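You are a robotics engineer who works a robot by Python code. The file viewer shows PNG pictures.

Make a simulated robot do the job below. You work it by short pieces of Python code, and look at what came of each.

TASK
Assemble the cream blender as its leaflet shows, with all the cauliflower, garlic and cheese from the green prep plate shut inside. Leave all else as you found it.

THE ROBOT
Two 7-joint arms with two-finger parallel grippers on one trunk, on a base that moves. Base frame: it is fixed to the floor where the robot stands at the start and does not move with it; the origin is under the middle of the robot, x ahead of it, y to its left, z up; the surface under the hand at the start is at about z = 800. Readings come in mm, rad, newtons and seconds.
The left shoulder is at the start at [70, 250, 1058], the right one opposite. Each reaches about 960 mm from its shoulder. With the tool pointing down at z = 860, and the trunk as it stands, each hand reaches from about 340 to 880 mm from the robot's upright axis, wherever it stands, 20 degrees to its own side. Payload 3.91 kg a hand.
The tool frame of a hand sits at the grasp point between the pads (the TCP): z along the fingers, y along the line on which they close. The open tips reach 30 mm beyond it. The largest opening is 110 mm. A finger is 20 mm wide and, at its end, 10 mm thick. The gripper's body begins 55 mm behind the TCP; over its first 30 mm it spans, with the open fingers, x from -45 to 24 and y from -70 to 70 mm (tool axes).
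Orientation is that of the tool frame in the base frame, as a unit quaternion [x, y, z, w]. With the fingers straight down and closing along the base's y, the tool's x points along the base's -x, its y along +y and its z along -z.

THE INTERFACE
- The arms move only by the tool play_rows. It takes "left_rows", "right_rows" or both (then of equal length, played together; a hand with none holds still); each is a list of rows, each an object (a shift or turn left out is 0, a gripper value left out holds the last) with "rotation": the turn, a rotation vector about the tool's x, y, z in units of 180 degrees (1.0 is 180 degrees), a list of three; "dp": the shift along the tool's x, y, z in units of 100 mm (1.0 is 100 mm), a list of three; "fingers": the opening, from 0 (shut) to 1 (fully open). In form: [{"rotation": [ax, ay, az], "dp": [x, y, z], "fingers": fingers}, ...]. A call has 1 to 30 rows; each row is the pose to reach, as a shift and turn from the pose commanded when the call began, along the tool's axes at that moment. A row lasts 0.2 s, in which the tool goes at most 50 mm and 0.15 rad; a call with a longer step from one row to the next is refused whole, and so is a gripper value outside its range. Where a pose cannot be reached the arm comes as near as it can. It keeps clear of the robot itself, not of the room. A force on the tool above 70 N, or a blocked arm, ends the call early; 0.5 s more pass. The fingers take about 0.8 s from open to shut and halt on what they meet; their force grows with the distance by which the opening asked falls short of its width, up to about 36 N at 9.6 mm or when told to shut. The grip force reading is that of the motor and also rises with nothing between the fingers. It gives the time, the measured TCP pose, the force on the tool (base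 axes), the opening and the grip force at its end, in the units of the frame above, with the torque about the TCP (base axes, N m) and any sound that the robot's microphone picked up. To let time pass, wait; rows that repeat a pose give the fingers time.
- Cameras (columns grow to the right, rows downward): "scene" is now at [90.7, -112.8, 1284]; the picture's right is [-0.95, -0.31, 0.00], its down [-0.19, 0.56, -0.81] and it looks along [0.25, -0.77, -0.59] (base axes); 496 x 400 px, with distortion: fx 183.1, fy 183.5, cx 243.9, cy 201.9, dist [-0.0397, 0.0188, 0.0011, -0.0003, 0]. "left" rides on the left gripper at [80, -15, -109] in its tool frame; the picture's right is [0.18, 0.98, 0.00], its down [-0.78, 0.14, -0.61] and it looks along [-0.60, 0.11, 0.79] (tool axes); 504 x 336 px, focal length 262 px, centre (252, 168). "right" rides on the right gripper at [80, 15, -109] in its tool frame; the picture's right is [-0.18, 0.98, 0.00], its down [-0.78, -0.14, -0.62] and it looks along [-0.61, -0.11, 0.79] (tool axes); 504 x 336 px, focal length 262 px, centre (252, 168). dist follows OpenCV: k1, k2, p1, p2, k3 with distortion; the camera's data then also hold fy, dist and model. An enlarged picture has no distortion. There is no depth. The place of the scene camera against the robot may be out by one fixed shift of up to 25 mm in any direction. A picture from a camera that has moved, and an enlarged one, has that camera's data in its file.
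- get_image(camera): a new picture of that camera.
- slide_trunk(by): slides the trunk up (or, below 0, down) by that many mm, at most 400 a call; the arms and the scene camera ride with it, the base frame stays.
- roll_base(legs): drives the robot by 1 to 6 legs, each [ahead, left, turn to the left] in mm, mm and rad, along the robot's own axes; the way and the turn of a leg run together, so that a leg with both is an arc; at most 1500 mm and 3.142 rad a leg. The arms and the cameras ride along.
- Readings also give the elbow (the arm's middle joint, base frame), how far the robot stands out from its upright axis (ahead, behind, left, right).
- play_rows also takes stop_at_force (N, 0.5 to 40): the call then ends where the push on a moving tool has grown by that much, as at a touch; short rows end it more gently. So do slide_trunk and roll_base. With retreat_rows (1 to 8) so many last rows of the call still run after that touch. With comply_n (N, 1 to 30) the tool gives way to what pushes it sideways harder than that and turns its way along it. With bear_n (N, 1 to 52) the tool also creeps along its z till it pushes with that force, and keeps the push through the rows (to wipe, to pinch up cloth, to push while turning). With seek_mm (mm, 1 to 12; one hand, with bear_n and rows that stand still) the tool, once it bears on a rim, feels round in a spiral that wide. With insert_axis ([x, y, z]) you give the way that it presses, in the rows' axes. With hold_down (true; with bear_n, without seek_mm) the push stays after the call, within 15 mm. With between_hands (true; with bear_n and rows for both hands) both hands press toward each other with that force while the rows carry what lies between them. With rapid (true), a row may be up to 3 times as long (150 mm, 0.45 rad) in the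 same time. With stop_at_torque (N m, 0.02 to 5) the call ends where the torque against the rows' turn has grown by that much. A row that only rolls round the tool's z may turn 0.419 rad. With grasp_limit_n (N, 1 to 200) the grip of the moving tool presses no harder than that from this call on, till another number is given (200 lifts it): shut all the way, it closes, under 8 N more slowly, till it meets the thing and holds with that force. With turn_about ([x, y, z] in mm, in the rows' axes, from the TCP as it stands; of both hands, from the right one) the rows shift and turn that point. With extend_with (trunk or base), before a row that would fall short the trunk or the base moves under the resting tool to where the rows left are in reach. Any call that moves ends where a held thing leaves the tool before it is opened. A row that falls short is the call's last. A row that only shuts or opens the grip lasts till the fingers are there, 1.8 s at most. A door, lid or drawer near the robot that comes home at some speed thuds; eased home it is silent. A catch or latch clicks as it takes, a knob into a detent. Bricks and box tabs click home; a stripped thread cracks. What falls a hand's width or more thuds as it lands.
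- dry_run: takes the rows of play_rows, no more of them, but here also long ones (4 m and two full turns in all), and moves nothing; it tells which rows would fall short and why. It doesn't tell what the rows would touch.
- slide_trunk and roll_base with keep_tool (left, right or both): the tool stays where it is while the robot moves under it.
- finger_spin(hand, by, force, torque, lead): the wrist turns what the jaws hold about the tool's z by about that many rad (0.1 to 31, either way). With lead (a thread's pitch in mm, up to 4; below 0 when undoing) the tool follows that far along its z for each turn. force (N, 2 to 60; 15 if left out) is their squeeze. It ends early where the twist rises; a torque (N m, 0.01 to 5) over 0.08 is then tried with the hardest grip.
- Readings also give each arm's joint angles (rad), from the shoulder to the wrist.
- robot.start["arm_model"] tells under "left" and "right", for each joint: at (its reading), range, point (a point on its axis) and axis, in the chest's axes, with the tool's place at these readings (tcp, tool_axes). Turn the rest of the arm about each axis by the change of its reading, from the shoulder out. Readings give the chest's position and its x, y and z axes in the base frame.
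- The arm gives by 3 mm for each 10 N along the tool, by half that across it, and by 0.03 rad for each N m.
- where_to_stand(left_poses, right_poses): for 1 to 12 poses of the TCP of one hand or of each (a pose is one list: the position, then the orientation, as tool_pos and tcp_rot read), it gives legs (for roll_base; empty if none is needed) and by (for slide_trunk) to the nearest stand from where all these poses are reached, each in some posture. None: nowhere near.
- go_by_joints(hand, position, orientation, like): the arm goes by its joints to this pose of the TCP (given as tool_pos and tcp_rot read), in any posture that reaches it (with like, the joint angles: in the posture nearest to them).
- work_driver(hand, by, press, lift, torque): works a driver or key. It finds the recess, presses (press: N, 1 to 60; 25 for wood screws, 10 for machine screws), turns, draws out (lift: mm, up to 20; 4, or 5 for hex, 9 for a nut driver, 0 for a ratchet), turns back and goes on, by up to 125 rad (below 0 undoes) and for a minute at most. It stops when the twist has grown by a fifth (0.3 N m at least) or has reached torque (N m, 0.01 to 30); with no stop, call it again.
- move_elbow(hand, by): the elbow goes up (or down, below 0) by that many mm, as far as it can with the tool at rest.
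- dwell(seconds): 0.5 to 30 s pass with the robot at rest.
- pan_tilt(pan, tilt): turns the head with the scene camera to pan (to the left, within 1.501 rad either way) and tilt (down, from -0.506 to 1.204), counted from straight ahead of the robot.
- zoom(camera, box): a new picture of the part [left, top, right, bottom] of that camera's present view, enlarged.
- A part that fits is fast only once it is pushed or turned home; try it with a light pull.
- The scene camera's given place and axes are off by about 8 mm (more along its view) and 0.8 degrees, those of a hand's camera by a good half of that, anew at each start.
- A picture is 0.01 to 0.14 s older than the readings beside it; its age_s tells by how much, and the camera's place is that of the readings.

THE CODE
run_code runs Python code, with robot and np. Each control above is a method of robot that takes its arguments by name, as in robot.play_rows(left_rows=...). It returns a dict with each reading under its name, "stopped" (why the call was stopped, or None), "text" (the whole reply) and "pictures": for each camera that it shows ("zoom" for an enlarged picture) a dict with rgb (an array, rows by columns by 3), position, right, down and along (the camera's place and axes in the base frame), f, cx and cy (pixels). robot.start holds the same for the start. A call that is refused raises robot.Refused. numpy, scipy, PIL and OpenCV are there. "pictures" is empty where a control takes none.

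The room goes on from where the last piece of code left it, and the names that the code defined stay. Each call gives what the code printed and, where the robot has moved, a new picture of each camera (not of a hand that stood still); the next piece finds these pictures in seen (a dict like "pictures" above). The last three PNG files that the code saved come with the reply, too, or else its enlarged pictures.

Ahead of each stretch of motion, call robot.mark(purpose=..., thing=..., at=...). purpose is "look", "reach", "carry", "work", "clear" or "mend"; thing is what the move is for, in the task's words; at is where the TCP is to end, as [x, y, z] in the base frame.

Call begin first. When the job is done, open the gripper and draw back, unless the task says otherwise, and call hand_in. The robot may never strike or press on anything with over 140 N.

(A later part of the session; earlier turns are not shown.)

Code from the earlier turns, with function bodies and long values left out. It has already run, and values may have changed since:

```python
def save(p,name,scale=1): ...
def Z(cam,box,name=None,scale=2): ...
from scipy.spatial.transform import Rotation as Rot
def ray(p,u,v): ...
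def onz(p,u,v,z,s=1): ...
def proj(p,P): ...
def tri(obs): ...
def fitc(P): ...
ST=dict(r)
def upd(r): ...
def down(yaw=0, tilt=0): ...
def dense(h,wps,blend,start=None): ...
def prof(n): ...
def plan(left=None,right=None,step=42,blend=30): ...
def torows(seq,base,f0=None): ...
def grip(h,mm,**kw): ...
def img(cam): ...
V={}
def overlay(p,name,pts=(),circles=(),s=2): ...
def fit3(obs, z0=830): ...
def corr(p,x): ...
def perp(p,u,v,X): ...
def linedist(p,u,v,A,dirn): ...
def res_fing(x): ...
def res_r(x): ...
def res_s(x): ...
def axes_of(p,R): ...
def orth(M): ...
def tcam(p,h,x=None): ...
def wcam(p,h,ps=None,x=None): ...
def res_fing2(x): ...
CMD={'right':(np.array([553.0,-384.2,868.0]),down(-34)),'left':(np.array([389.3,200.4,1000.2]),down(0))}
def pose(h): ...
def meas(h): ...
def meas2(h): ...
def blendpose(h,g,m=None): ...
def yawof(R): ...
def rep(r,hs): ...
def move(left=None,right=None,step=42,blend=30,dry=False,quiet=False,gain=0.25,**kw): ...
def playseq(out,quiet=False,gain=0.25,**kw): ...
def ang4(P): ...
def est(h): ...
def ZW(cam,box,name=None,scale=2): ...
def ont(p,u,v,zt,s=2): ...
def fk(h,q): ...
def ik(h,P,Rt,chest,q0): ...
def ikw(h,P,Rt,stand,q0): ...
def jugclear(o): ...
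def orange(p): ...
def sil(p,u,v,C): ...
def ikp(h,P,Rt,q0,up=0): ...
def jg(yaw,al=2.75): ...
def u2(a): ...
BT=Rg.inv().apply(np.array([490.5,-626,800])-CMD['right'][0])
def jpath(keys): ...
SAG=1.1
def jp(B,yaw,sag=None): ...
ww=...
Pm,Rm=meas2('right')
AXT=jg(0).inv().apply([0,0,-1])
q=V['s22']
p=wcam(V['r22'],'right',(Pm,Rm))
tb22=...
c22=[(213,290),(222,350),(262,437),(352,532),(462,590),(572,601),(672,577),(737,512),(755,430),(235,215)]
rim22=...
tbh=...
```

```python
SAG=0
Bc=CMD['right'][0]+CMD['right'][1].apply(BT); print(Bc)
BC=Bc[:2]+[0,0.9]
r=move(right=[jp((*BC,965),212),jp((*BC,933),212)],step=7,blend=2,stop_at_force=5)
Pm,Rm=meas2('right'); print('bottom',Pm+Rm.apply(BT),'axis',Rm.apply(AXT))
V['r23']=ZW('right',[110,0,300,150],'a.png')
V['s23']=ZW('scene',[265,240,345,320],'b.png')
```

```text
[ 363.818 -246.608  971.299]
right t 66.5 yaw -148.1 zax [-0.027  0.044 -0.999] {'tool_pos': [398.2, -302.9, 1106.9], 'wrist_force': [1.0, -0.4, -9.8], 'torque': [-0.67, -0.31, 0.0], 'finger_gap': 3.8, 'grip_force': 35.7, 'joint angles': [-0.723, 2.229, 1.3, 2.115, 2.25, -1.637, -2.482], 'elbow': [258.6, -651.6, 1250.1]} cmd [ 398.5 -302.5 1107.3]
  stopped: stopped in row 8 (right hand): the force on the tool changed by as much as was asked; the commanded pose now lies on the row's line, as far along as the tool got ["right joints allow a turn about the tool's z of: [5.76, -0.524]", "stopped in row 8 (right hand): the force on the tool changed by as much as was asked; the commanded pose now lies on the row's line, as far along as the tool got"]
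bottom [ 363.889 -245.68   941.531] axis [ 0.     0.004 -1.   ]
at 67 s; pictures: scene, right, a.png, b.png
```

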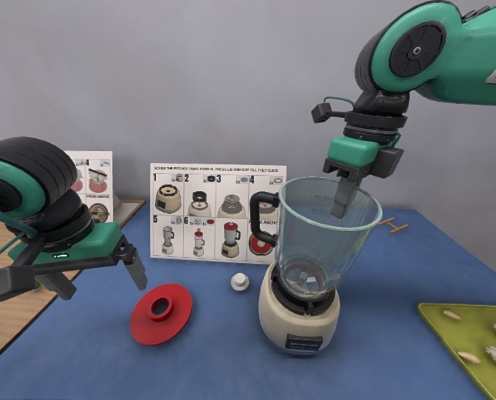

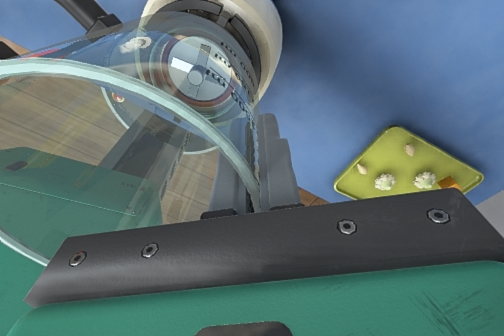

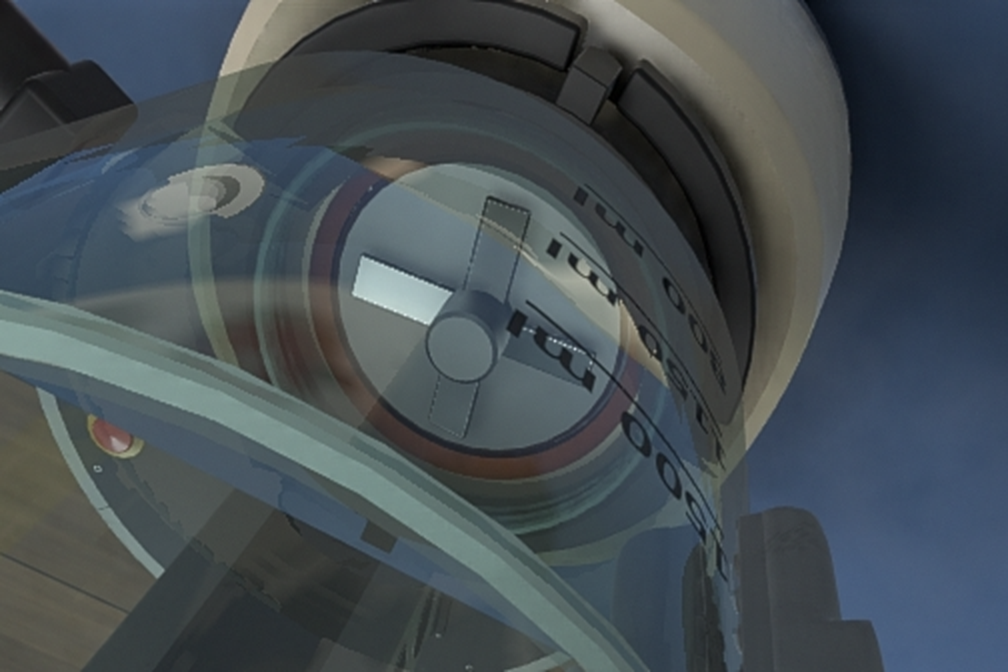

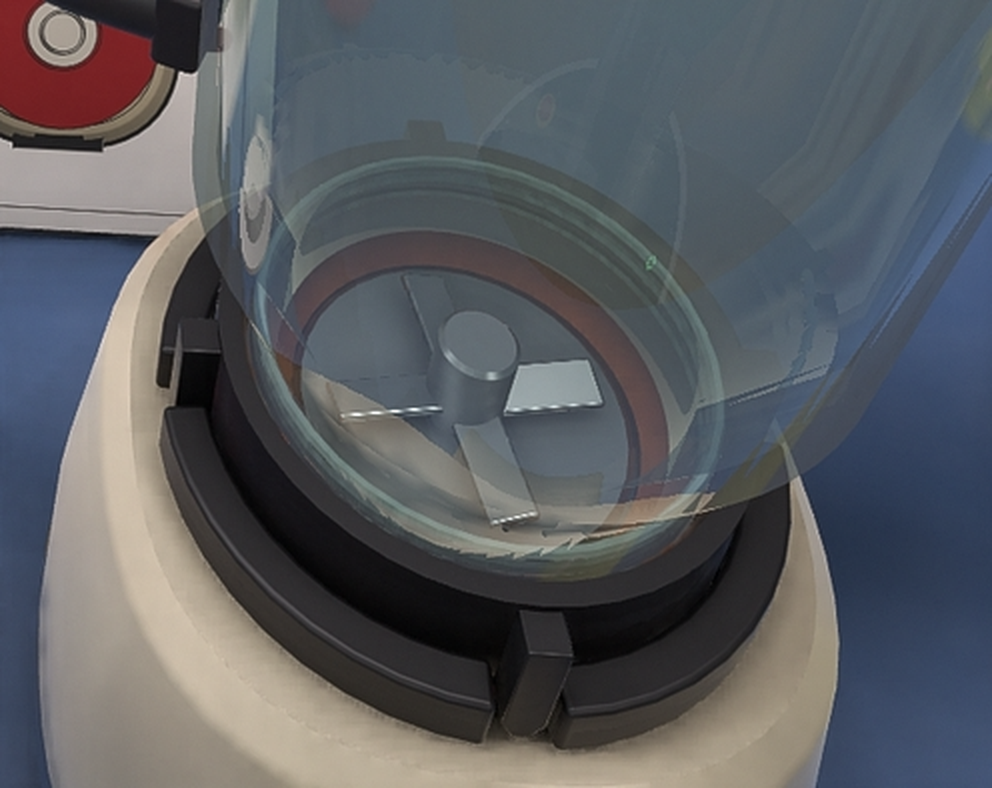

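```python
def jstate(r=None):
    Pm,Rm=meas2('right'); B=Pm+Rm.apply(BT); F=np.array(ST['right_wrist_force']);T=np.array(ST['right_torque'])
    Tb=T+np.cross((Pm-B)/1000,F)
    print('yaw %.1f'%yawof(Rm),'bottom',B.round(1),'axis',Rm.apply(AXT),'F',F,'T@axis',Tb.round(2))
    return B,F,Tb
def screw(deg,feed0=0,pitch=4,tq=1.0,stepr=0.13,**kw):
    n=int(np.ceil(np.radians(abs(deg))/stepr)); rows=[]
    for i in range(1,n+1):
        a=deg*i/n; dz=feed0*min(1,i/2)+pitch*a/360
        rows.append({'rotation':(AXT*a/180).tolist(),'dp':(AXT*dz/100).tolist()})
    p0,R0=pose('right')
    r=upd(robot.play_rows(right_rows=rows,turn_about=BT.tolist(),stop_at_torque=tq,**kw))
    R1=R0*Rot.from_rotvec(AXT*np.radians(deg)); CMD['right']=(p0+R0.apply(BT+AXT*dz)-R1.apply(BT),R1)
    if r['stopped']: blendpose('right',1,meas2('right'))
    rep(r,['right']); jstate(); return r
robot.mark(purpose="work",thing="blender pitcher",at=jp((*BC,937),30)[0].round().tolist())
r=screw(90,feed0=2.5)
V['s24']=ZW('scene',[265,240,345,320],'b.png')
```

```text
right t 69.5 yaw 121.0 zax [ 0.049  0.025 -0.998] {'tool_pos': [308.1, -280.8, 1106.0], 'wrist_force': [6.6, -3.7, -3.9], 'torque': [-0.6, -0.43, -0.38], 'finger_gap': 3.8, 'grip_force': 36.5, 'joint angles': [-0.344, 2.293, 1.087, 2.342, 2.417, -1.435, -0.812], 'elbow': [182.1, -639.3, 1318.9]} cmd [ 307.6 -280.9 1103.9]
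  stopped: None ["right joints allow a turn about the tool's z of: [4.189, -2.443]"]
yaw 121.1 bottom [ 366.3 -246.6  940.8] axis [ 0.007 -0.001 -1.   ] F [ 6.6 -3.7 -3.9] T@axis [0.14 0.44 0.06]
at 70 s; pictures: scene, right, b.png
```

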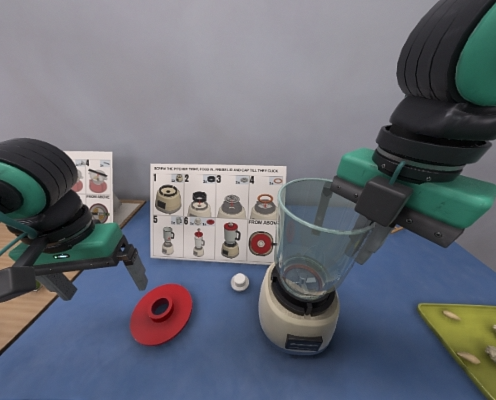

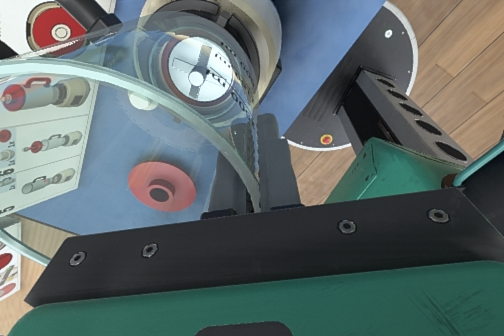

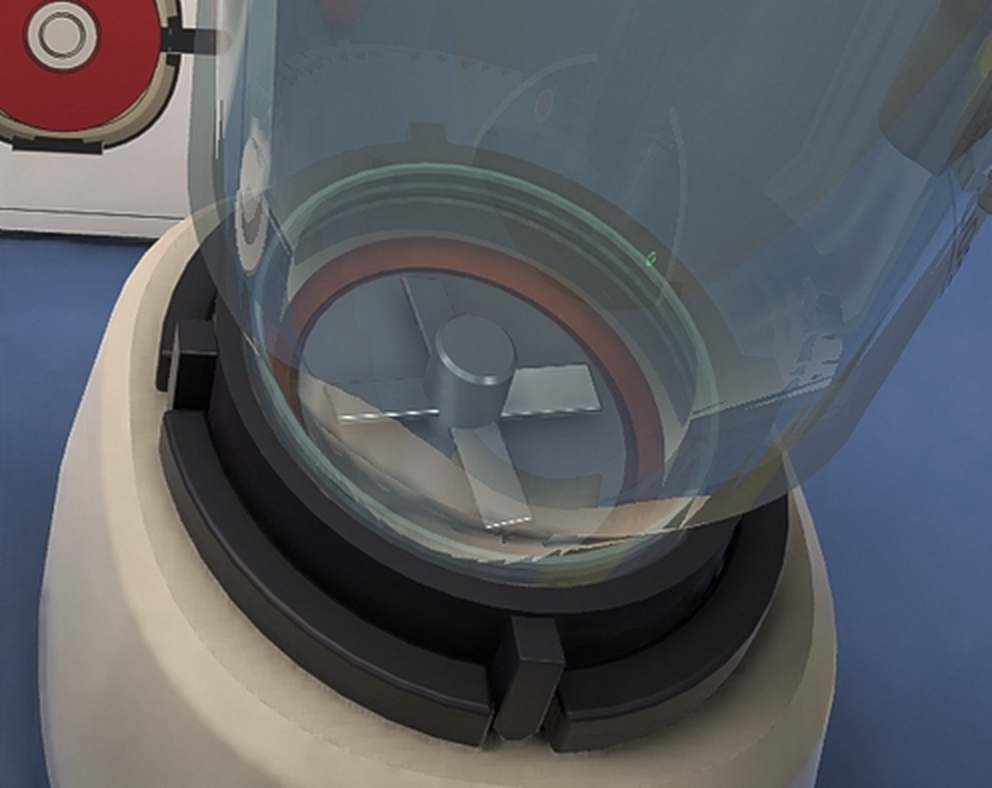

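```python
def screw(deg,feed0=0,pitch=4,tq=1.0,stepr=0.13,shift=(0,0),**kw):
    n=int(np.ceil(np.radians(abs(deg))/stepr)); rows=[]
    p0,R0=pose('right'); sh=R0.inv().apply([shift[0],shift[1],0])
    for i in range(1,n+1):
        a=deg*i/n; d=AXT*(feed0*min(1,i/2)+pitch*a/360)+sh*min(1,i/3)
        rows.append({'rotation':(AXT*a/180).tolist(),'dp':(d/100).tolist()})
    r=upd(robot.play_rows(right_rows=rows,turn_about=BT.tolist(),stop_at_torque=tq,**kw))
    R1=R0*Rot.from_rotvec(AXT*np.radians(deg)); CMD['right']=(p0+R0.apply(BT+d)-R1.apply(BT),R1)
    if r['stopped']: blendpose('right',1,meas2('right'))
    rep(r,['right']); jstate(); return r
r=screw(100,shift=(1.6,-0.9),tq=0.8)
V['s25']=ZW('scene',[265,240,345,320],'b.png')
```

```text
right t 72.8 yaw 21.6 zax [ 0.027 -0.044 -0.999] {'tool_pos': [340.3, -187.0, 1103.4], 'wrist_force': [4.1, -7.6, -2.1], 'torque': [-0.74, -0.36, 0.0], 'finger_gap': 3.8, 'grip_force': 36.4, 'joint angles': [-0.726, 2.557, 1.428, 2.164, 2.309, -1.527, 1.169], 'elbow': [306.9, -546.3, 1316.7]} cmd [ 341.1 -185.8 1103.1]
  stopped: None ["right joints allow a turn about the tool's z of: [1.745, -4.189]"]
yaw 21.6 bottom [ 365.6 -248.8  938.6] axis [ 0.008  0.    -1.   ] F [ 4.1 -7.6 -2.1] T@axis [ 0.39  0.27 -0.06]
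at 73 s; pictures: scene, right, b.png
```

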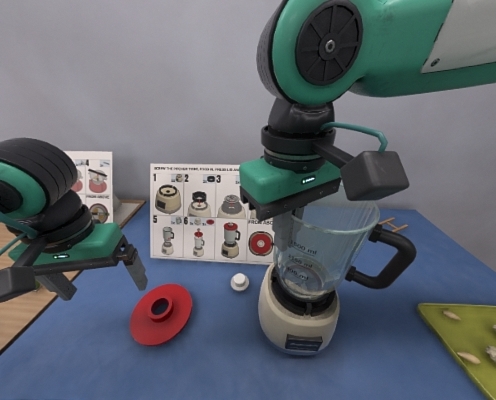

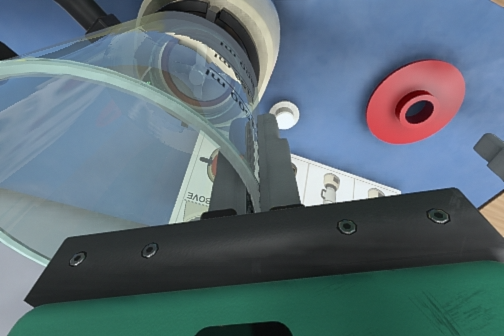

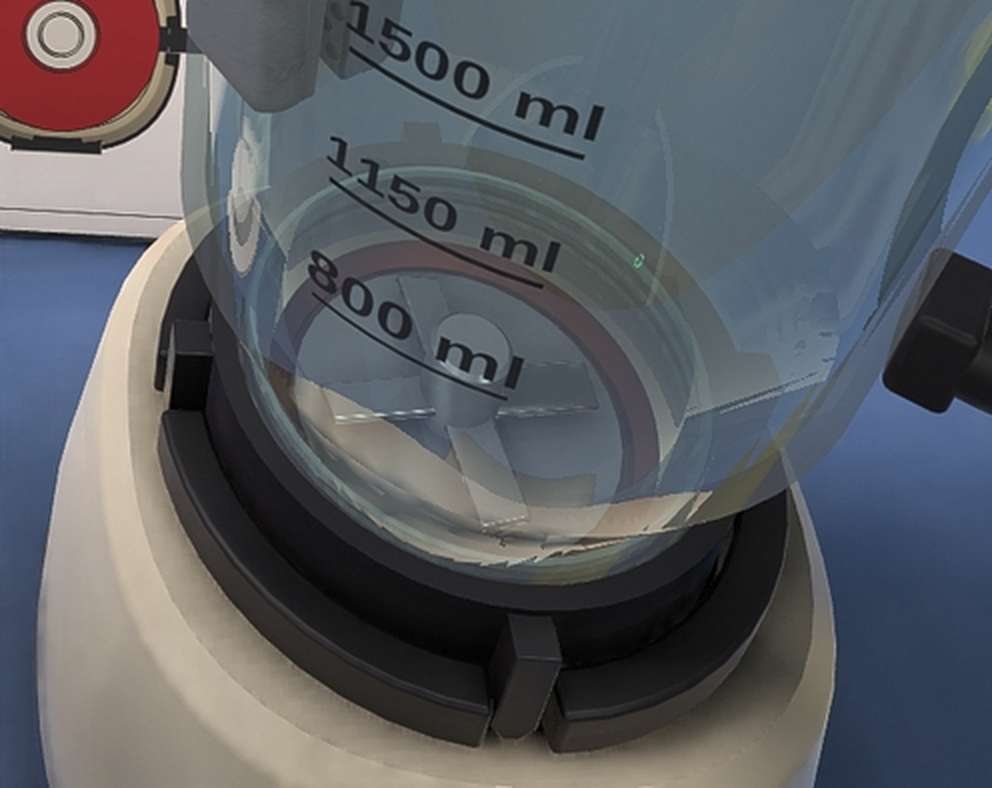

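```python
r=screw(95,shift=(0.3,-1.5),tq=0.8,pitch=3)
V['s26']=ZW('scene',[265,240,345,320],'b.png')
```

```text
right t 76.2 yaw -72.9 zax [-0.048 -0.012 -0.999] {'tool_pos': [427.6, -229.5, 1104.0], 'wrist_force': [-3.0, -2.3, -6.0], 'torque': [-0.46, -0.19, 0.16], 'finger_gap': 3.8, 'grip_force': 35.8, 'joint angles': [-0.756, 2.478, 1.267, 1.983, 2.271, -1.571, 2.532], 'elbow': [305.0, -575.8, 1291.2]} cmd [ 429.1 -229.7 1102.2]
  stopped: None ["right joints allow a turn about the tool's z of: [0.524, -5.585]"]
yaw -72.9 bottom [ 363.7 -247.   938.1] axis [-0.001  0.003 -1.   ] F [-3.  -2.3 -6. ] T@axis [-0.19 -0.31  0.07]
at 76 s; pictures: scene, right, b.png
```

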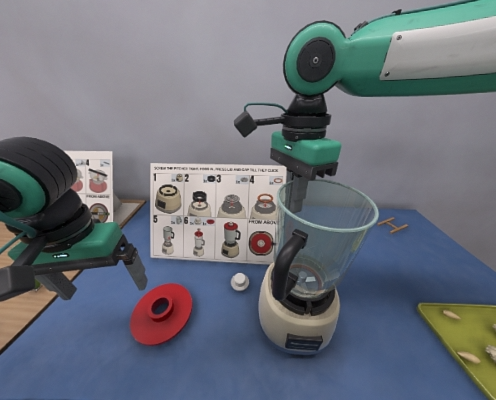

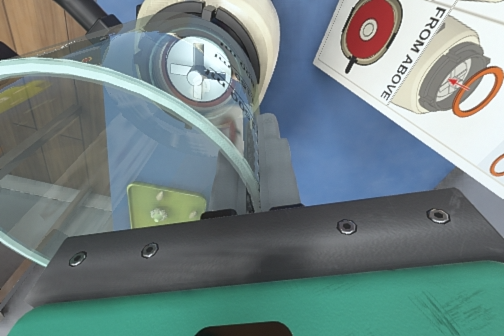

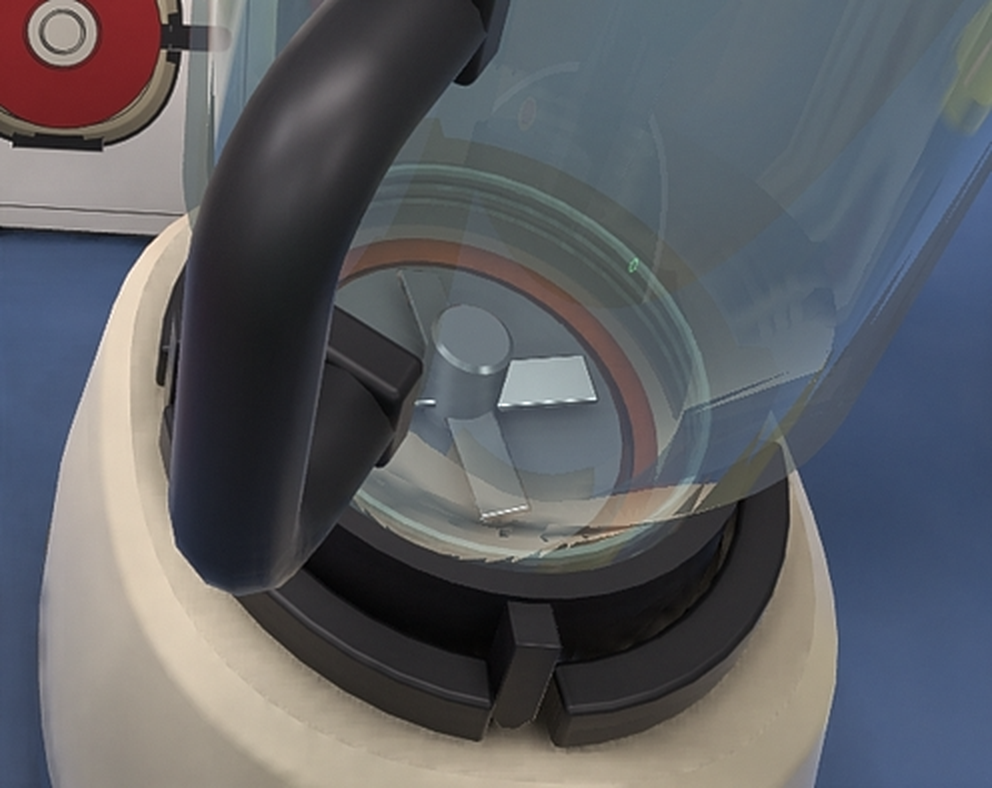

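```python
V['s26z']=ZW('scene',[284,255,326,295],'a.png')
V['r26z']=ZW('right',[150,30,255,115],'b.png')
```

```text
at 76 s; pictures: a.png, b.png
```

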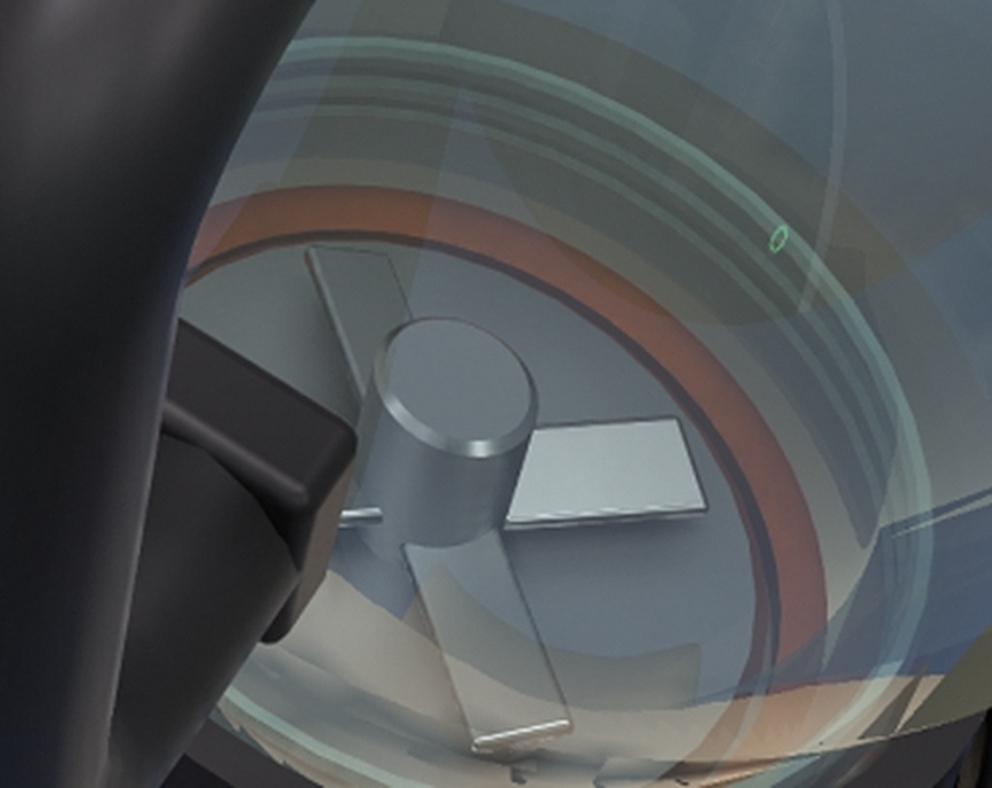

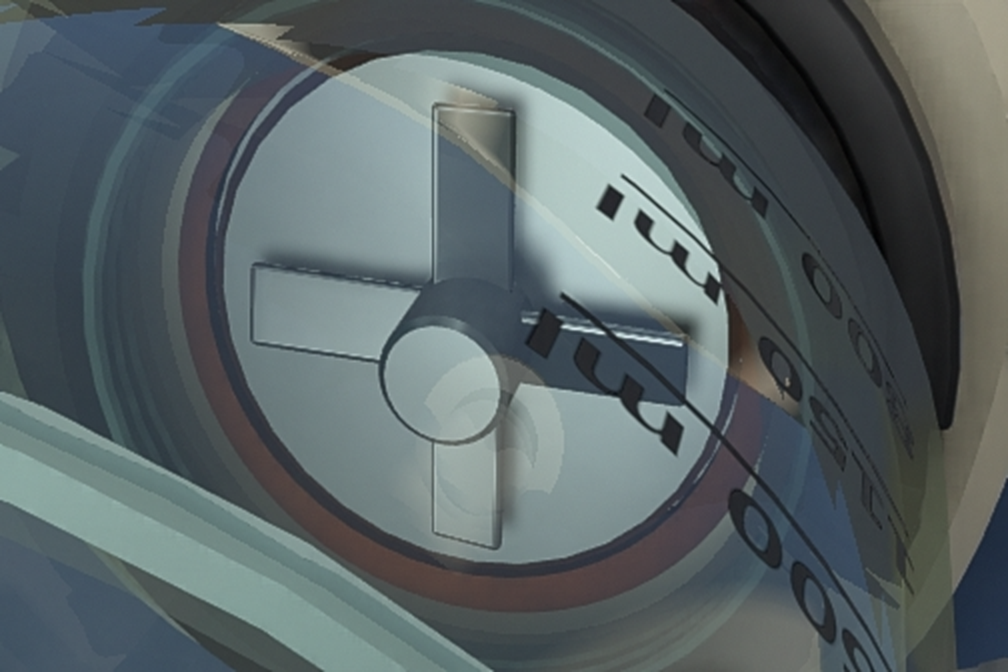

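```python
q=V['s26z'];p=V['r26z']
nq=[(210,207),(270,189),(350,185),(450,199),(550,238),(650,301),(730,378),(790,470),(822,560),(828,620)]
rq=[(190,274),(260,239),(350,229),(450,245),(550,290),(640,357),(710,442),(760,535),(778,620)]
np_=[(290,63),(235,108),(195,180),(177,275),(190,380),(235,470),(320,553),(420,600),(520,612),(620,592),(700,540),(755,455)]
rp_=[(285,85),(235,150),(207,250),(215,360),(260,455),(340,533),(430,572),(520,578),(610,558),(690,495),(730,430)]
for pic,A_,B_ in((q,nq,rq),(p,np_,rp_)):
    cb=fitc([onz(pic,u,v,935,2) for u,v in B_]); print('ring',cb)
    for dz in (0,1,2,3): print(dz,np.array([np.linalg.norm(onz(pic,u,v,935+dz,2)[:2]-cb[0])-cb[1] for u,v in A_]).round(1))
```

```text
ring (array([ 366.489, -249.887]), np.float64(35.26), 0.4)
0 [5.7 6.3 6.4 6.8 6.6 6.5 6.4 6.  5.7 5.4]
1 [5.1 5.6 5.6 5.9 5.7 5.7 5.7 5.5 5.4 5.1]
2 [4.5 4.9 4.9 5.1 4.9 4.9 5.  5.  5.  4.9]
3 [3.9 4.2 4.1 4.2 4.1 4.2 4.4 4.5 4.7 4.7]
ring (array([ 364.452, -248.433]), np.float64(35.37), 0.45)
0 [1.8 2.4 2.5 3.1 4.4 5.  5.1 4.8 4.4 4.7 5.  4.9]
1 [1.9 2.3 2.4 2.8 3.9 4.5 4.5 4.2 4.  4.3 4.8 4.8]
2 [1.9 2.2 2.2 2.5 3.5 4.  4.  3.7 3.5 4.  4.6 4.8]
3 [1.9 2.2 2.  2.2 3.  3.5 3.4 3.1 3.1 3.7 4.4 4.8]
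at 76 s; pictures: none, as the robot has not moved
```

```python
robot.mark(purpose="reach",thing="blender pitcher",at=jp((364.8,-247.6,938.3),185)[0].round().tolist())
grip('right',24)
P,R=pose('right'); Bn=np.array([364.8,-247.6,938.3]); G,Rg=jp(Bn,185)
H0=P-R.apply([0,0,76]); H1=G-Rg.apply([0,0,76])
w=[(H0,R)]+[(H0+(H1-H0)*t+[0,0,6*np.sin(np.pi*t)],jg(-73+258*t)) for t in np.linspace(0,1,9)[1:]]+[(G,Rg)]
move(right=w,dry=True,blend=10,step=48)
V['s27']=ZW('scene',[250,130,410,320],'c.png')
```

```text
right t 78.4 yaw -72.8 zax [-0.043 -0.008 -0.999] {'tool_pos': [426.8, -230.5, 1102.2], 'wrist_force': [-0.6, -0.2, -0.4], 'torque': [-0.03, 0.01, -0.04], 'finger_gap': 23.6, 'grip_force': 0.1, 'joint angles': [-0.754, 2.47, 1.265, 1.99, 2.269, -1.566, 2.531], 'elbow': [303.1, -574.4, 1291.7]} cmd [ 429.1 -229.7 1102.2]
  stopped: None ['left_mean force: [-0.22, -0.11, -0.08]', 'right_mean force: [-0.66, -0.22, -1.28]', "right joints allow a turn about the tool's z of: [0.524, -5.585]"]
37 rows; right hand would fall short: row 20, 21, 22, 23, 24, 25, 26, 27, 28, 29, 30 (row 20: joint 2, 7 at its end (1 is at the shoulder); short by 2.0 mm and 2.182 rad; another posture of the arm reaches the last pose; with extend_with the robot looks for a place from which the rows are in reach)
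at 78 s; pictures: scene, right, c.png
```

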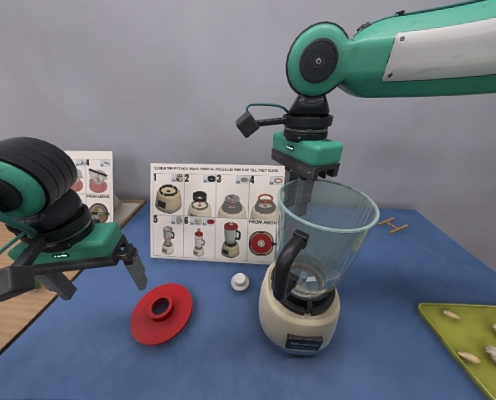

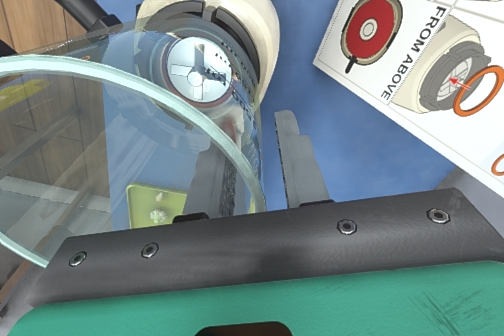

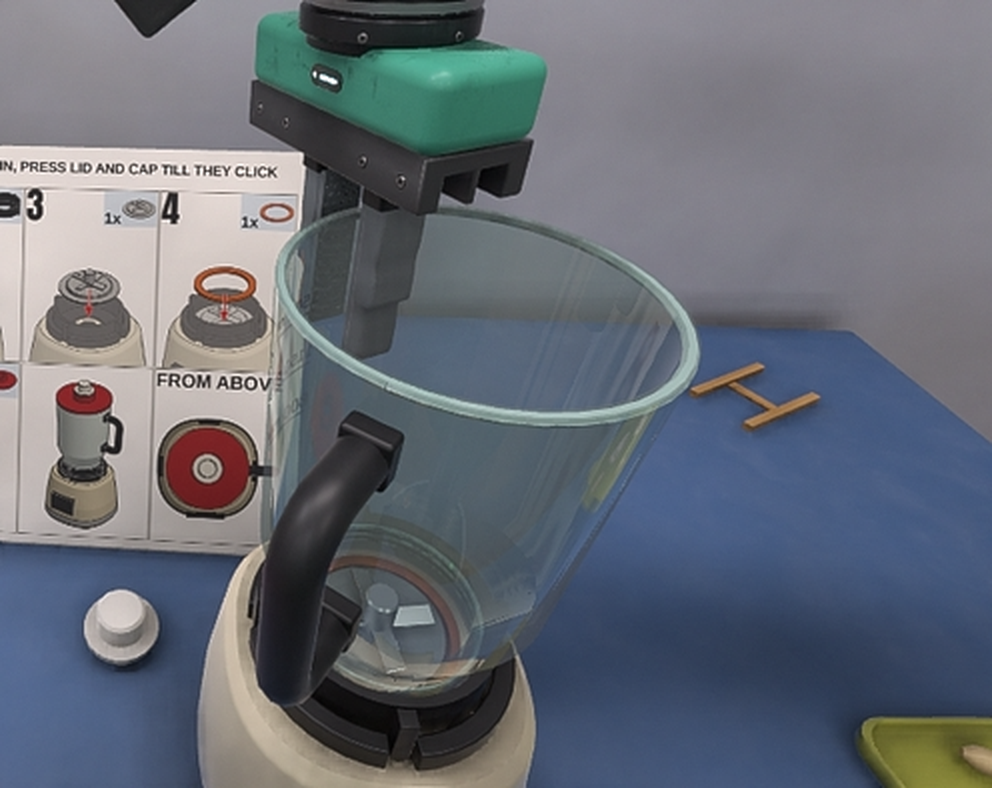

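```python
def torows(seq,base,f0=None):
    p0,R0=base;rows=[];prev=np.zeros(3)
    chg=f0 is None or any(abs(f-f0)>1e-6 for _,_,f in seq)
    for p,R,f in seq:
        rv=(R0.inv()*R).as_rotvec(); n=np.linalg.norm(rv)
        if n>1e-6:
            alt=rv*(1-2*np.pi/n)
            if np.linalg.norm(alt-prev)<np.linalg.norm(rv-prev): rv=alt
        prev=rv
        row={'dp':(R0.inv().apply(p-p0)/100).tolist(),'rotation':(rv/np.pi).tolist()}
        if chg: row['fingers']=f
        rows.append(row)
    return rows
blendpose('right',0.6,meas2('right'))
P,R=pose('right'); H0=P-R.apply([0,0,76])
w=[(H0,R)]+[(H0+(H1-H0)*t+[0,0,6*np.sin(np.pi*t)],jg(-73+258*t)) for t in np.linspace(0,1,9)[1:]]
d=move(right=w,dry=True,blend=10,step=48)
if 'every row' in d['text']:
    r=move(right=w,blend=10,step=48,gain=0.5)
    V['r28']=ZW('right',[0,0,400,267])
    overlay(V['r28'],'a.png',[],[(364.8,-247.6,938.3+193,67.4)])
```

```text
35 rows; every row is in reach
right t 86.4 yaw -174.7 zax [-0.004  0.046 -0.999] {'tool_pos': [372.9, -317.6, 1179.4], 'wrist_force': [-0.8, 0.2, 0.2], 'torque': [0.04, 0.01, 0.01], 'finger_gap': 23.6, 'grip_force': 0.0, 'joint angles': [-0.684, 2.213, 1.464, 2.04, 2.347, -1.812, -1.983], 'elbow': [246.2, -653.9, 1252.2]} cmd [ 371.7 -317.3 1179.8]
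  stopped: None ["right joints allow a turn about the tool's z of: [5.411, -1.222]"]
at 86 s; pictures: scene, right, a.png
```

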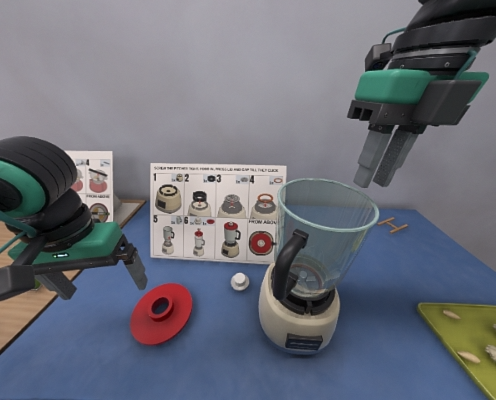

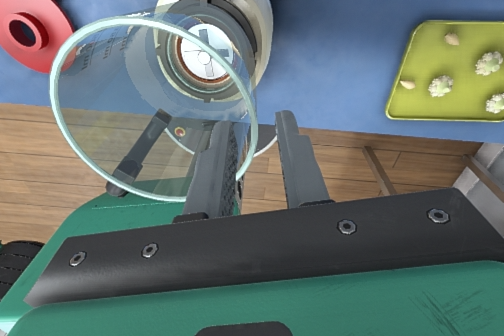

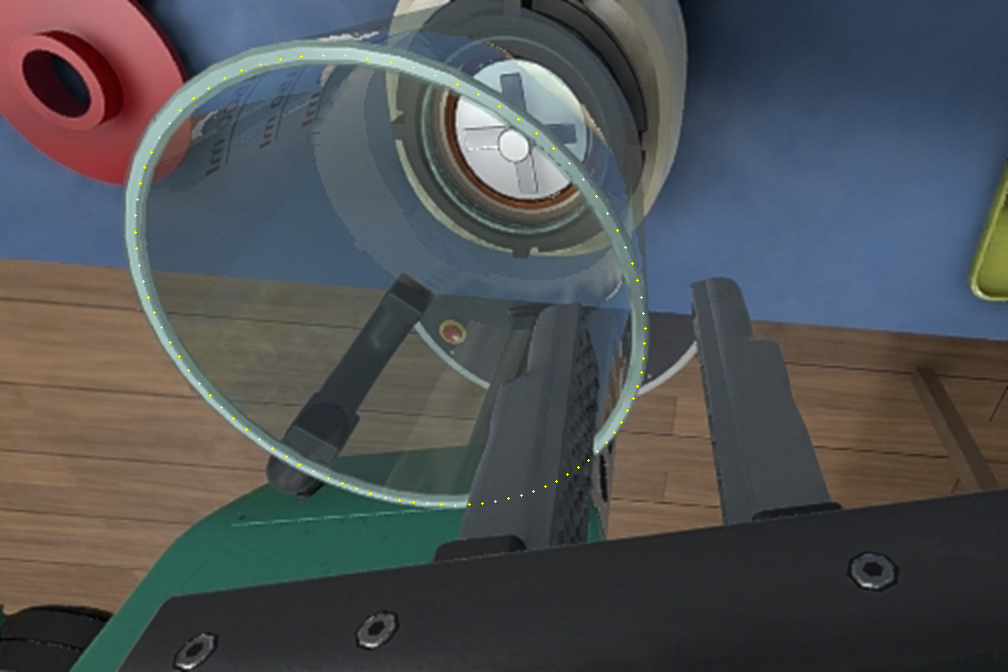

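```python
V['r28_plate']=ZW('right',[375,10,504,125])
r=move(right=[(G,Rg)],step=28,quiet=True)
grip('right',0); jstate()
robot.mark(purpose="work",thing="blender pitcher",at=jp((*BC,936),0)[0].round().tolist())
r=screw(55,tq=0.6,pitch=4,stepr=0.11)
if not r['stopped']: r=screw(100,tq=0.6,pitch=4,stepr=0.06)
V['s29']=ZW('scene',[255,240,355,360],'b.png')
```

```text
right t 88.4 yaw -175.5 zax [-0.006  0.044 -0.999] {'tool_pos': [368.8, -311.8, 1102.5], 'wrist_force': [2.0, 0.2, 0.8], 'torque': [-0.11, 0.0, -0.1], 'finger_gap': 4.5, 'grip_force': 35.9, 'joint angles': [-0.763, 2.164, 1.401, 2.204, 2.244, -1.672, -1.93], 'elbow': [249.1, -666.7, 1228.2]} cmd [ 369.3 -313.  1103.8]
  stopped: None ['left_mean force: [-0.07, -0.02, -0.26]', 'right_mean force: [0.93, 0.36, 0.59]', "right joints allow a turn about the tool's z of: [5.411, -1.222]"]
yaw -175.5 bottom [ 364.4 -245.7  936.6] axis [-0.002 -0.003 -1.   ] F [2.  0.2 0.8] T@axis [-0.2   0.33  0.03]
right t 90.6 yaw 129.8 zax [ 0.046  0.023 -0.999] {'tool_pos': [313.3, -288.0, 1101.1], 'wrist_force': [4.9, 1.1, -6.3], 'torque': [-0.04, -0.24, -0.03], 'finger_gap': 4.5, 'grip_force': 36.3, 'joint angles': [-0.543, 2.222, 1.293, 2.339, 2.346, -1.546, -0.881], 'elbow': [215.4, -652.2, 1277.8]} cmd [ 313.1 -289.4 1103.1]
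  stopped: None ["right joints allow a turn about the tool's z of: [4.363, -2.269]"]
yaw 129.8 bottom [ 366.3 -247.7  936.2] axis [ 0.009 -0.007 -1.   ] F [ 4.9  1.1 -6.3] T@axis [0.03 0.24 0.11]
right t 93.1 yaw 101.6 zax [ 0.064  0.002 -0.998] {'tool_pos': [297.5, -259.2, 1102.4], 'wrist_force': [1.7, 0.2, 0.9], 'torque': [0.23, 0.08, 0.19], 'finger_gap': 4.0, 'grip_force': 36.1, 'joint angles': [-0.433, 2.342, 1.215, 2.354, 2.398, -1.44, -0.363], 'elbow': [205.7, -621.2, 1319.4]} cmd [ 298.1 -258.9 1102.3]
  stopped: stopped in row 11 (right hand): the torque grew by the amount asked; the commanded pose is now the measured one ["right joints allow a turn about the tool's z of: [3.665, -2.967]", 'stopped in row 11 (right hand): the torque grew by the amount asked; the commanded pose is now the measured one']
yaw 101.6 bottom [ 365.9 -247.3  937.5] axis [ 0.019 -0.008 -1.   ] F [1.7 0.2 0.9] T@axis [0.19 0.42 0.2 ]
at 93 s; pictures: scene, right, b.png
```

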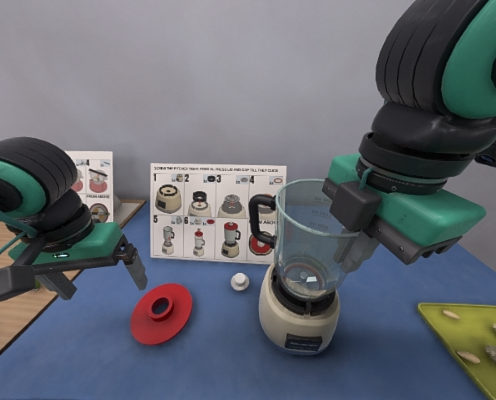

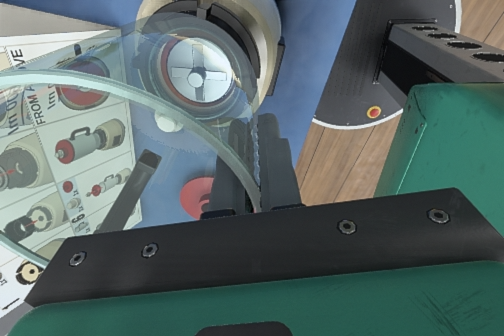

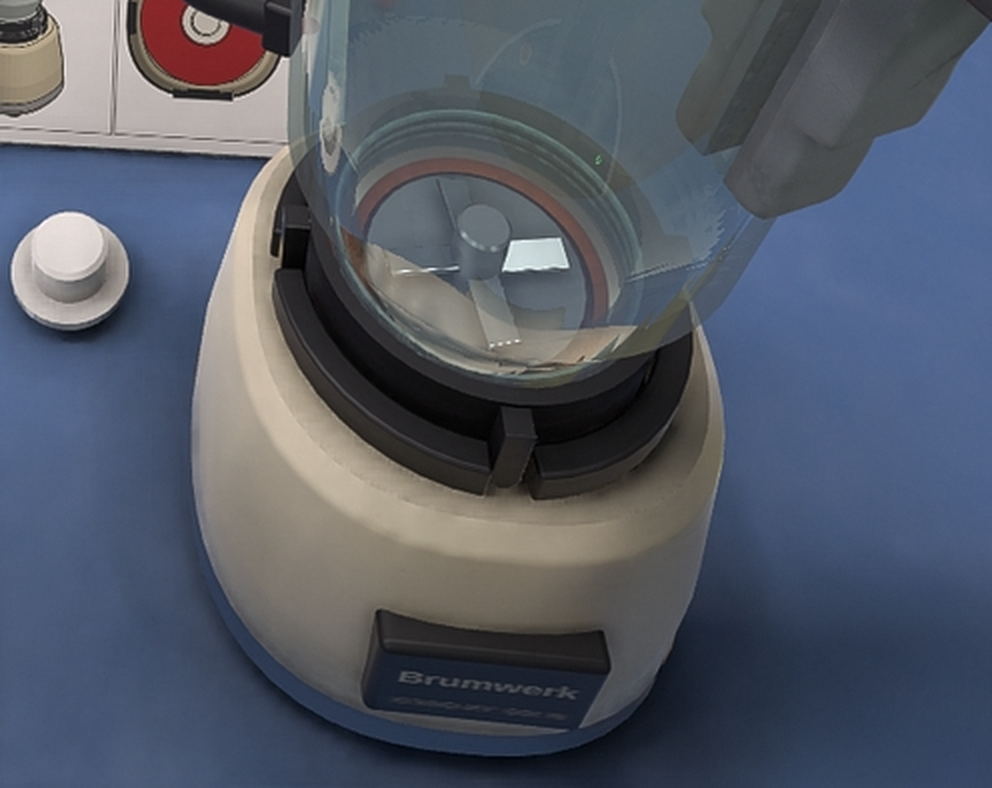

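```python
r=screw(20,tq=1.1,pitch=2,stepr=0.025)
V['s30']=ZW('scene',[255,240,355,360],'b.png')
V['s30z']=ZW('scene',[284,255,326,295],'a.png')
```

```text
right t 97.5 yaw 83.4 zax [ 0.062 -0.036 -0.997] {'tool_pos': [296.4, -238.7, 1105.4], 'wrist_force': [-5.7, -7.4, 12.9], 'torque': [-0.23, 0.24, 0.93], 'finger_gap': 10.7, 'grip_force': 36.4, 'joint angles': [-0.382, 2.454, 1.166, 2.32, 2.447, -1.395, -0.059], 'elbow': [202.2, -586.8, 1351.6]} cmd [ 297.6 -236.  1102. ]
  stopped: None ["right joints allow a turn about the tool's z of: [3.142, -3.316]"]
yaw 83.4 bottom [ 364.6 -251.5  940.8] axis [ 0.014 -0.031 -0.999] F [-5.7 -7.4 12.9] T@axis [1.16 0.18 1.51]
at 97 s; pictures: scene, right, b.png, a.png
```

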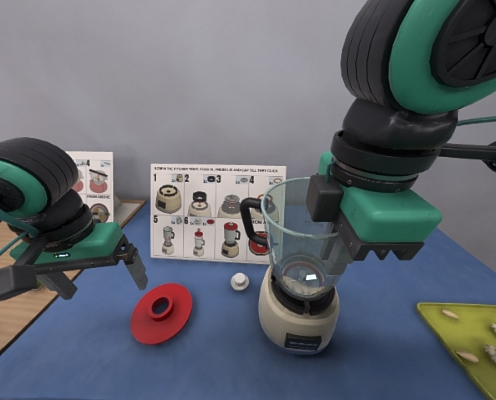

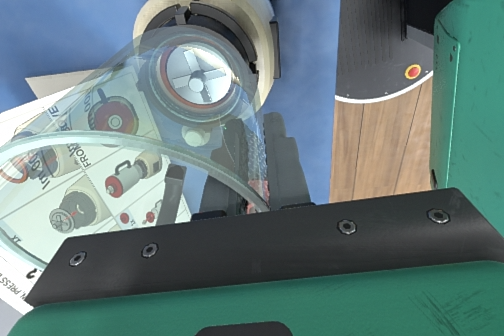

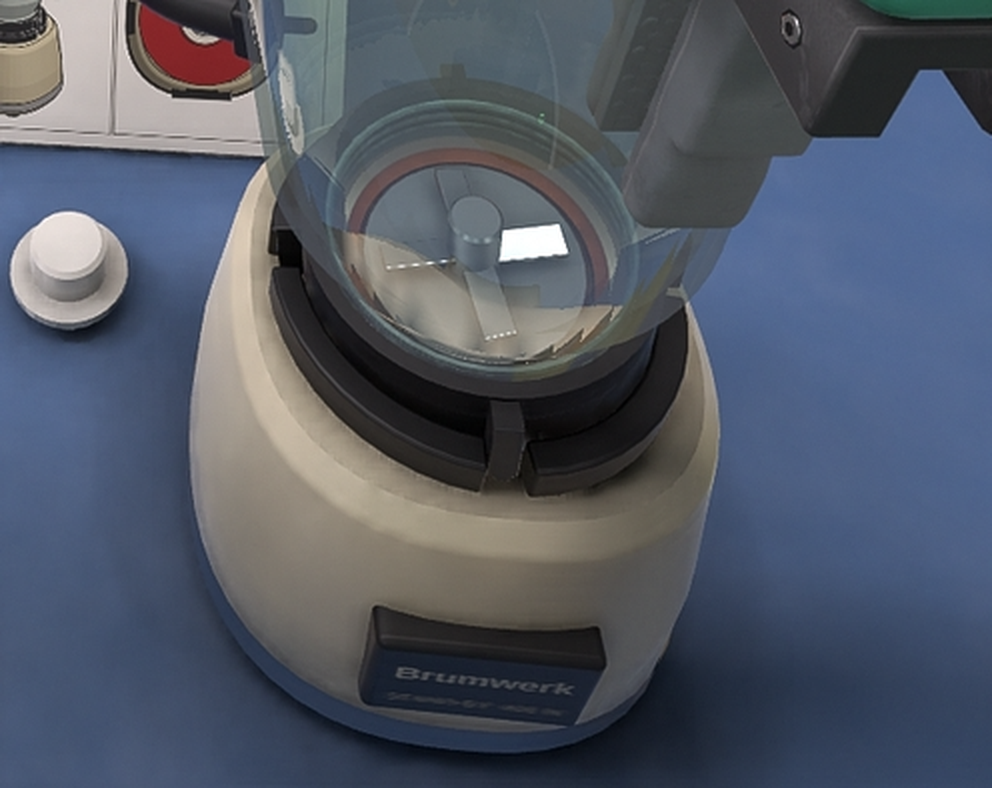

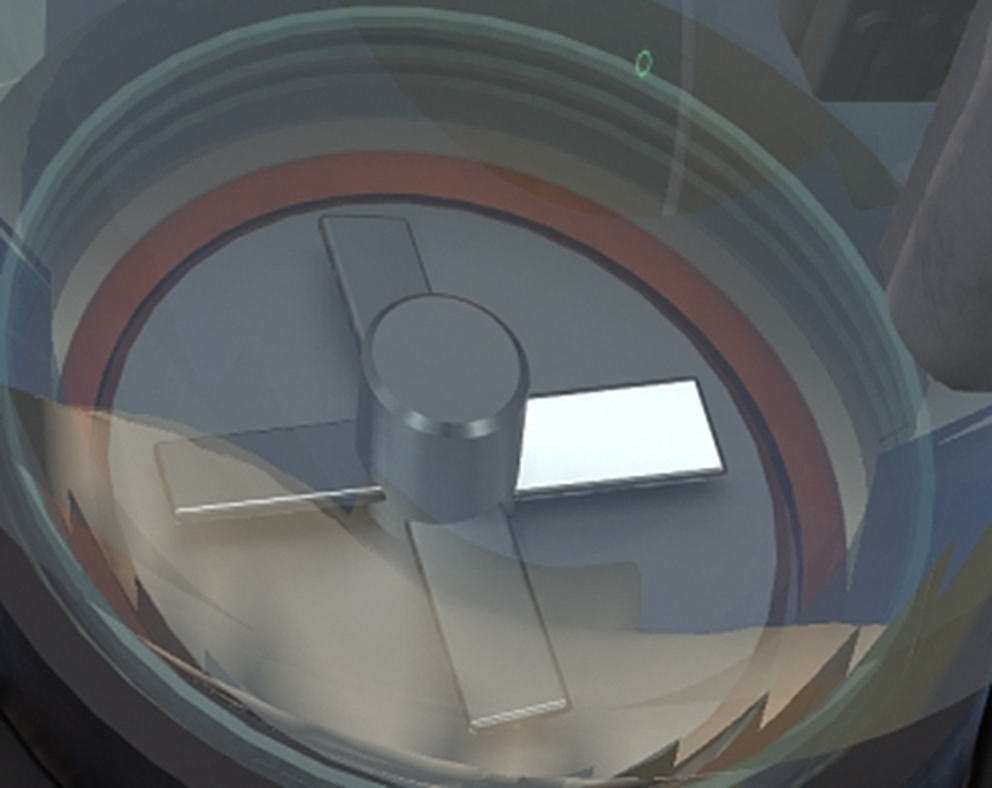

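```python
robot.mark(purpose="clear",thing="blender pitcher",at=[295,-250,1185])
P,R=pose('right'); Bc=P+R.apply(BT)
def about(deg):
    R1=R*Rot.from_rotvec(AXT*np.radians(deg)); return (Bc-R1.apply(BT),R1)
seq=[(*about(-3),0.0),(*about(-6),0.0),(*about(-9),0.0),(*about(-11),14/110),(*about(-12),28/110)]
r=playseq({'right':seq}); jstate()
V['s31']=ZW('scene',[255,240,355,360],'b.png')
V['s31j']=ZW('scene',[240,150,400,320],'a.png')
```

```text
right t 98.9 yaw 93.4 zax [ 0.07  -0.016 -0.997] {'tool_pos': [297.7, -249.3, 1101.5], 'wrist_force': [0.1, 1.2, 0.5], 'torque': [0.04, 0.02, -0.03], 'finger_gap': 27.8, 'grip_force': 0.1, 'joint angles': [-0.407, 2.391, 1.189, 2.346, 2.414, -1.414, -0.223], 'elbow': [202.8, -607.8, 1333.6]} cmd [ 297.1 -249.7 1102. ]
  stopped: None ["right joints allow a turn about the tool's z of: [3.491, -3.142]"]
yaw 93.4 bottom [ 367.9 -248.9  937.1] axis [ 0.021 -0.02  -1.   ] F [0.1 1.2 0.5] T@axis [-0.16  0.07 -0.11]
at 99 s; pictures: scene, right, b.png, a.png
```

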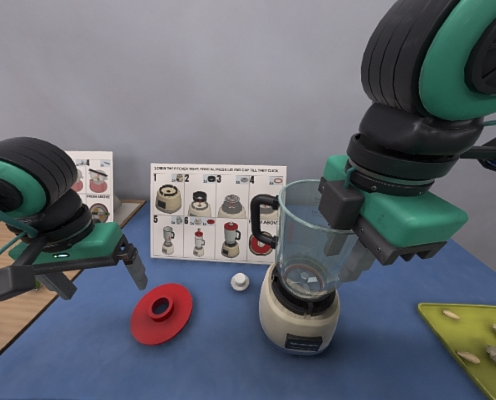

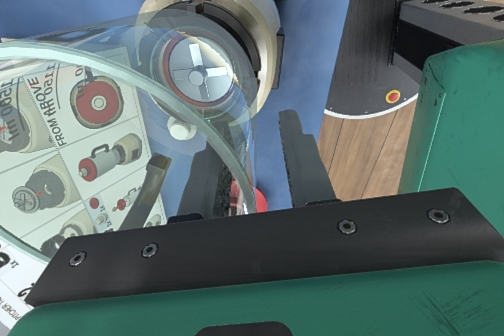

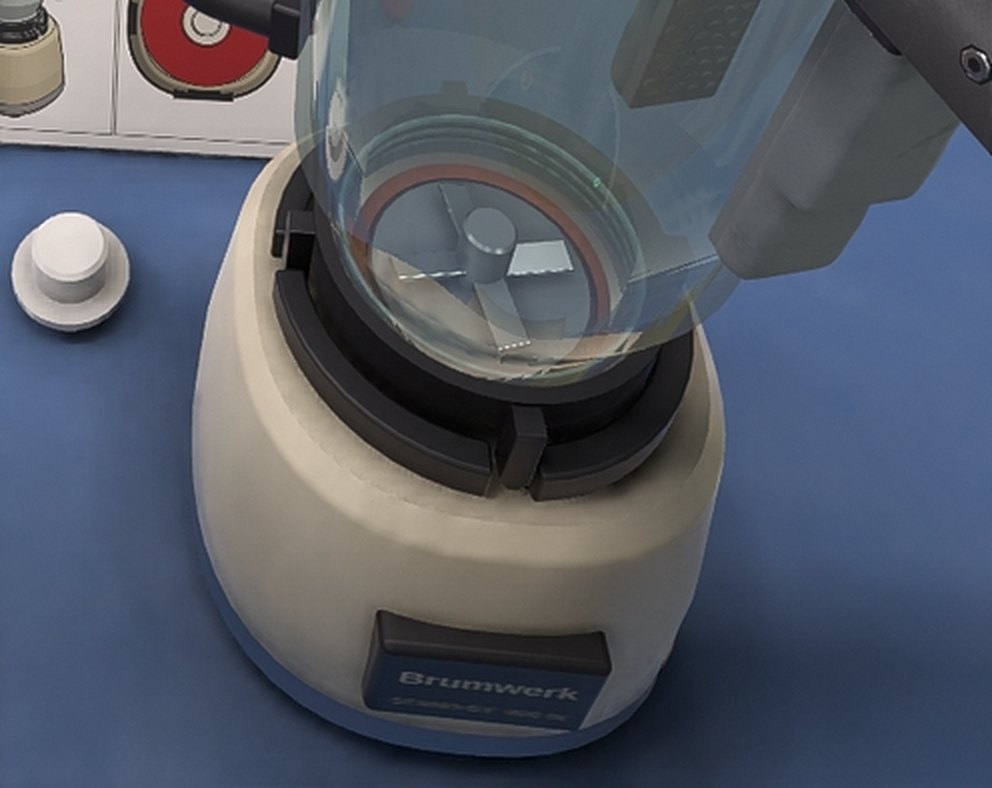

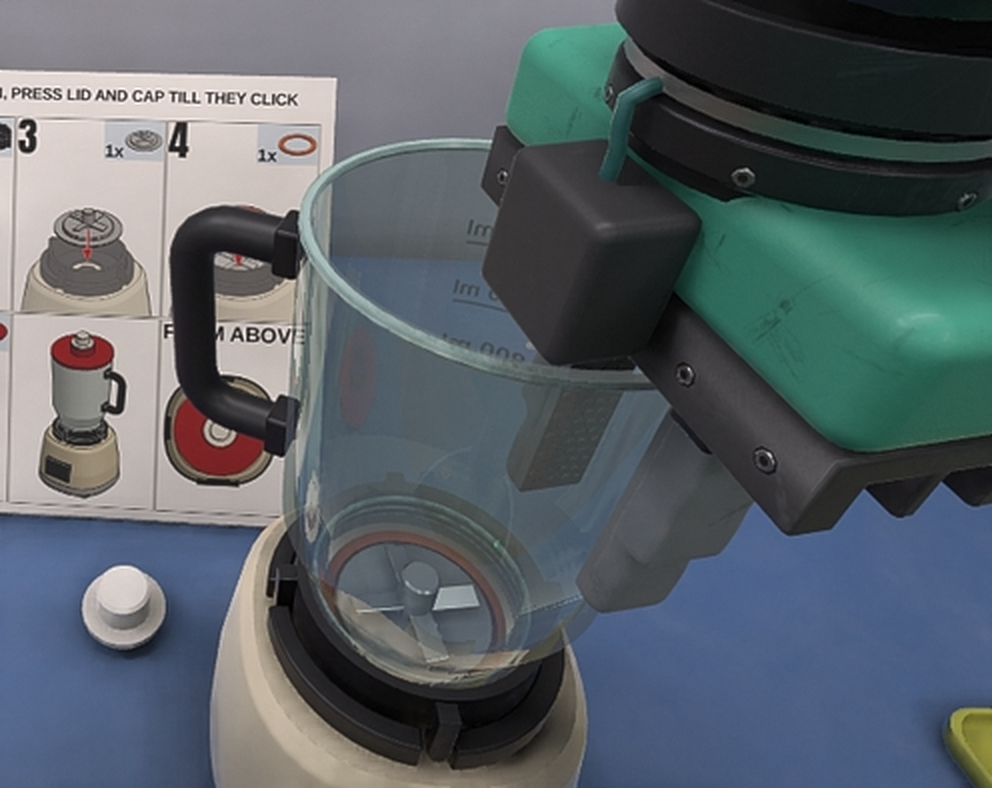

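```python
save(V['r28_plate'],'a.png',2); save(V['s12_plate'],'b.png',2)
```

```text
at 99 s; pictures: a.png, b.png
```

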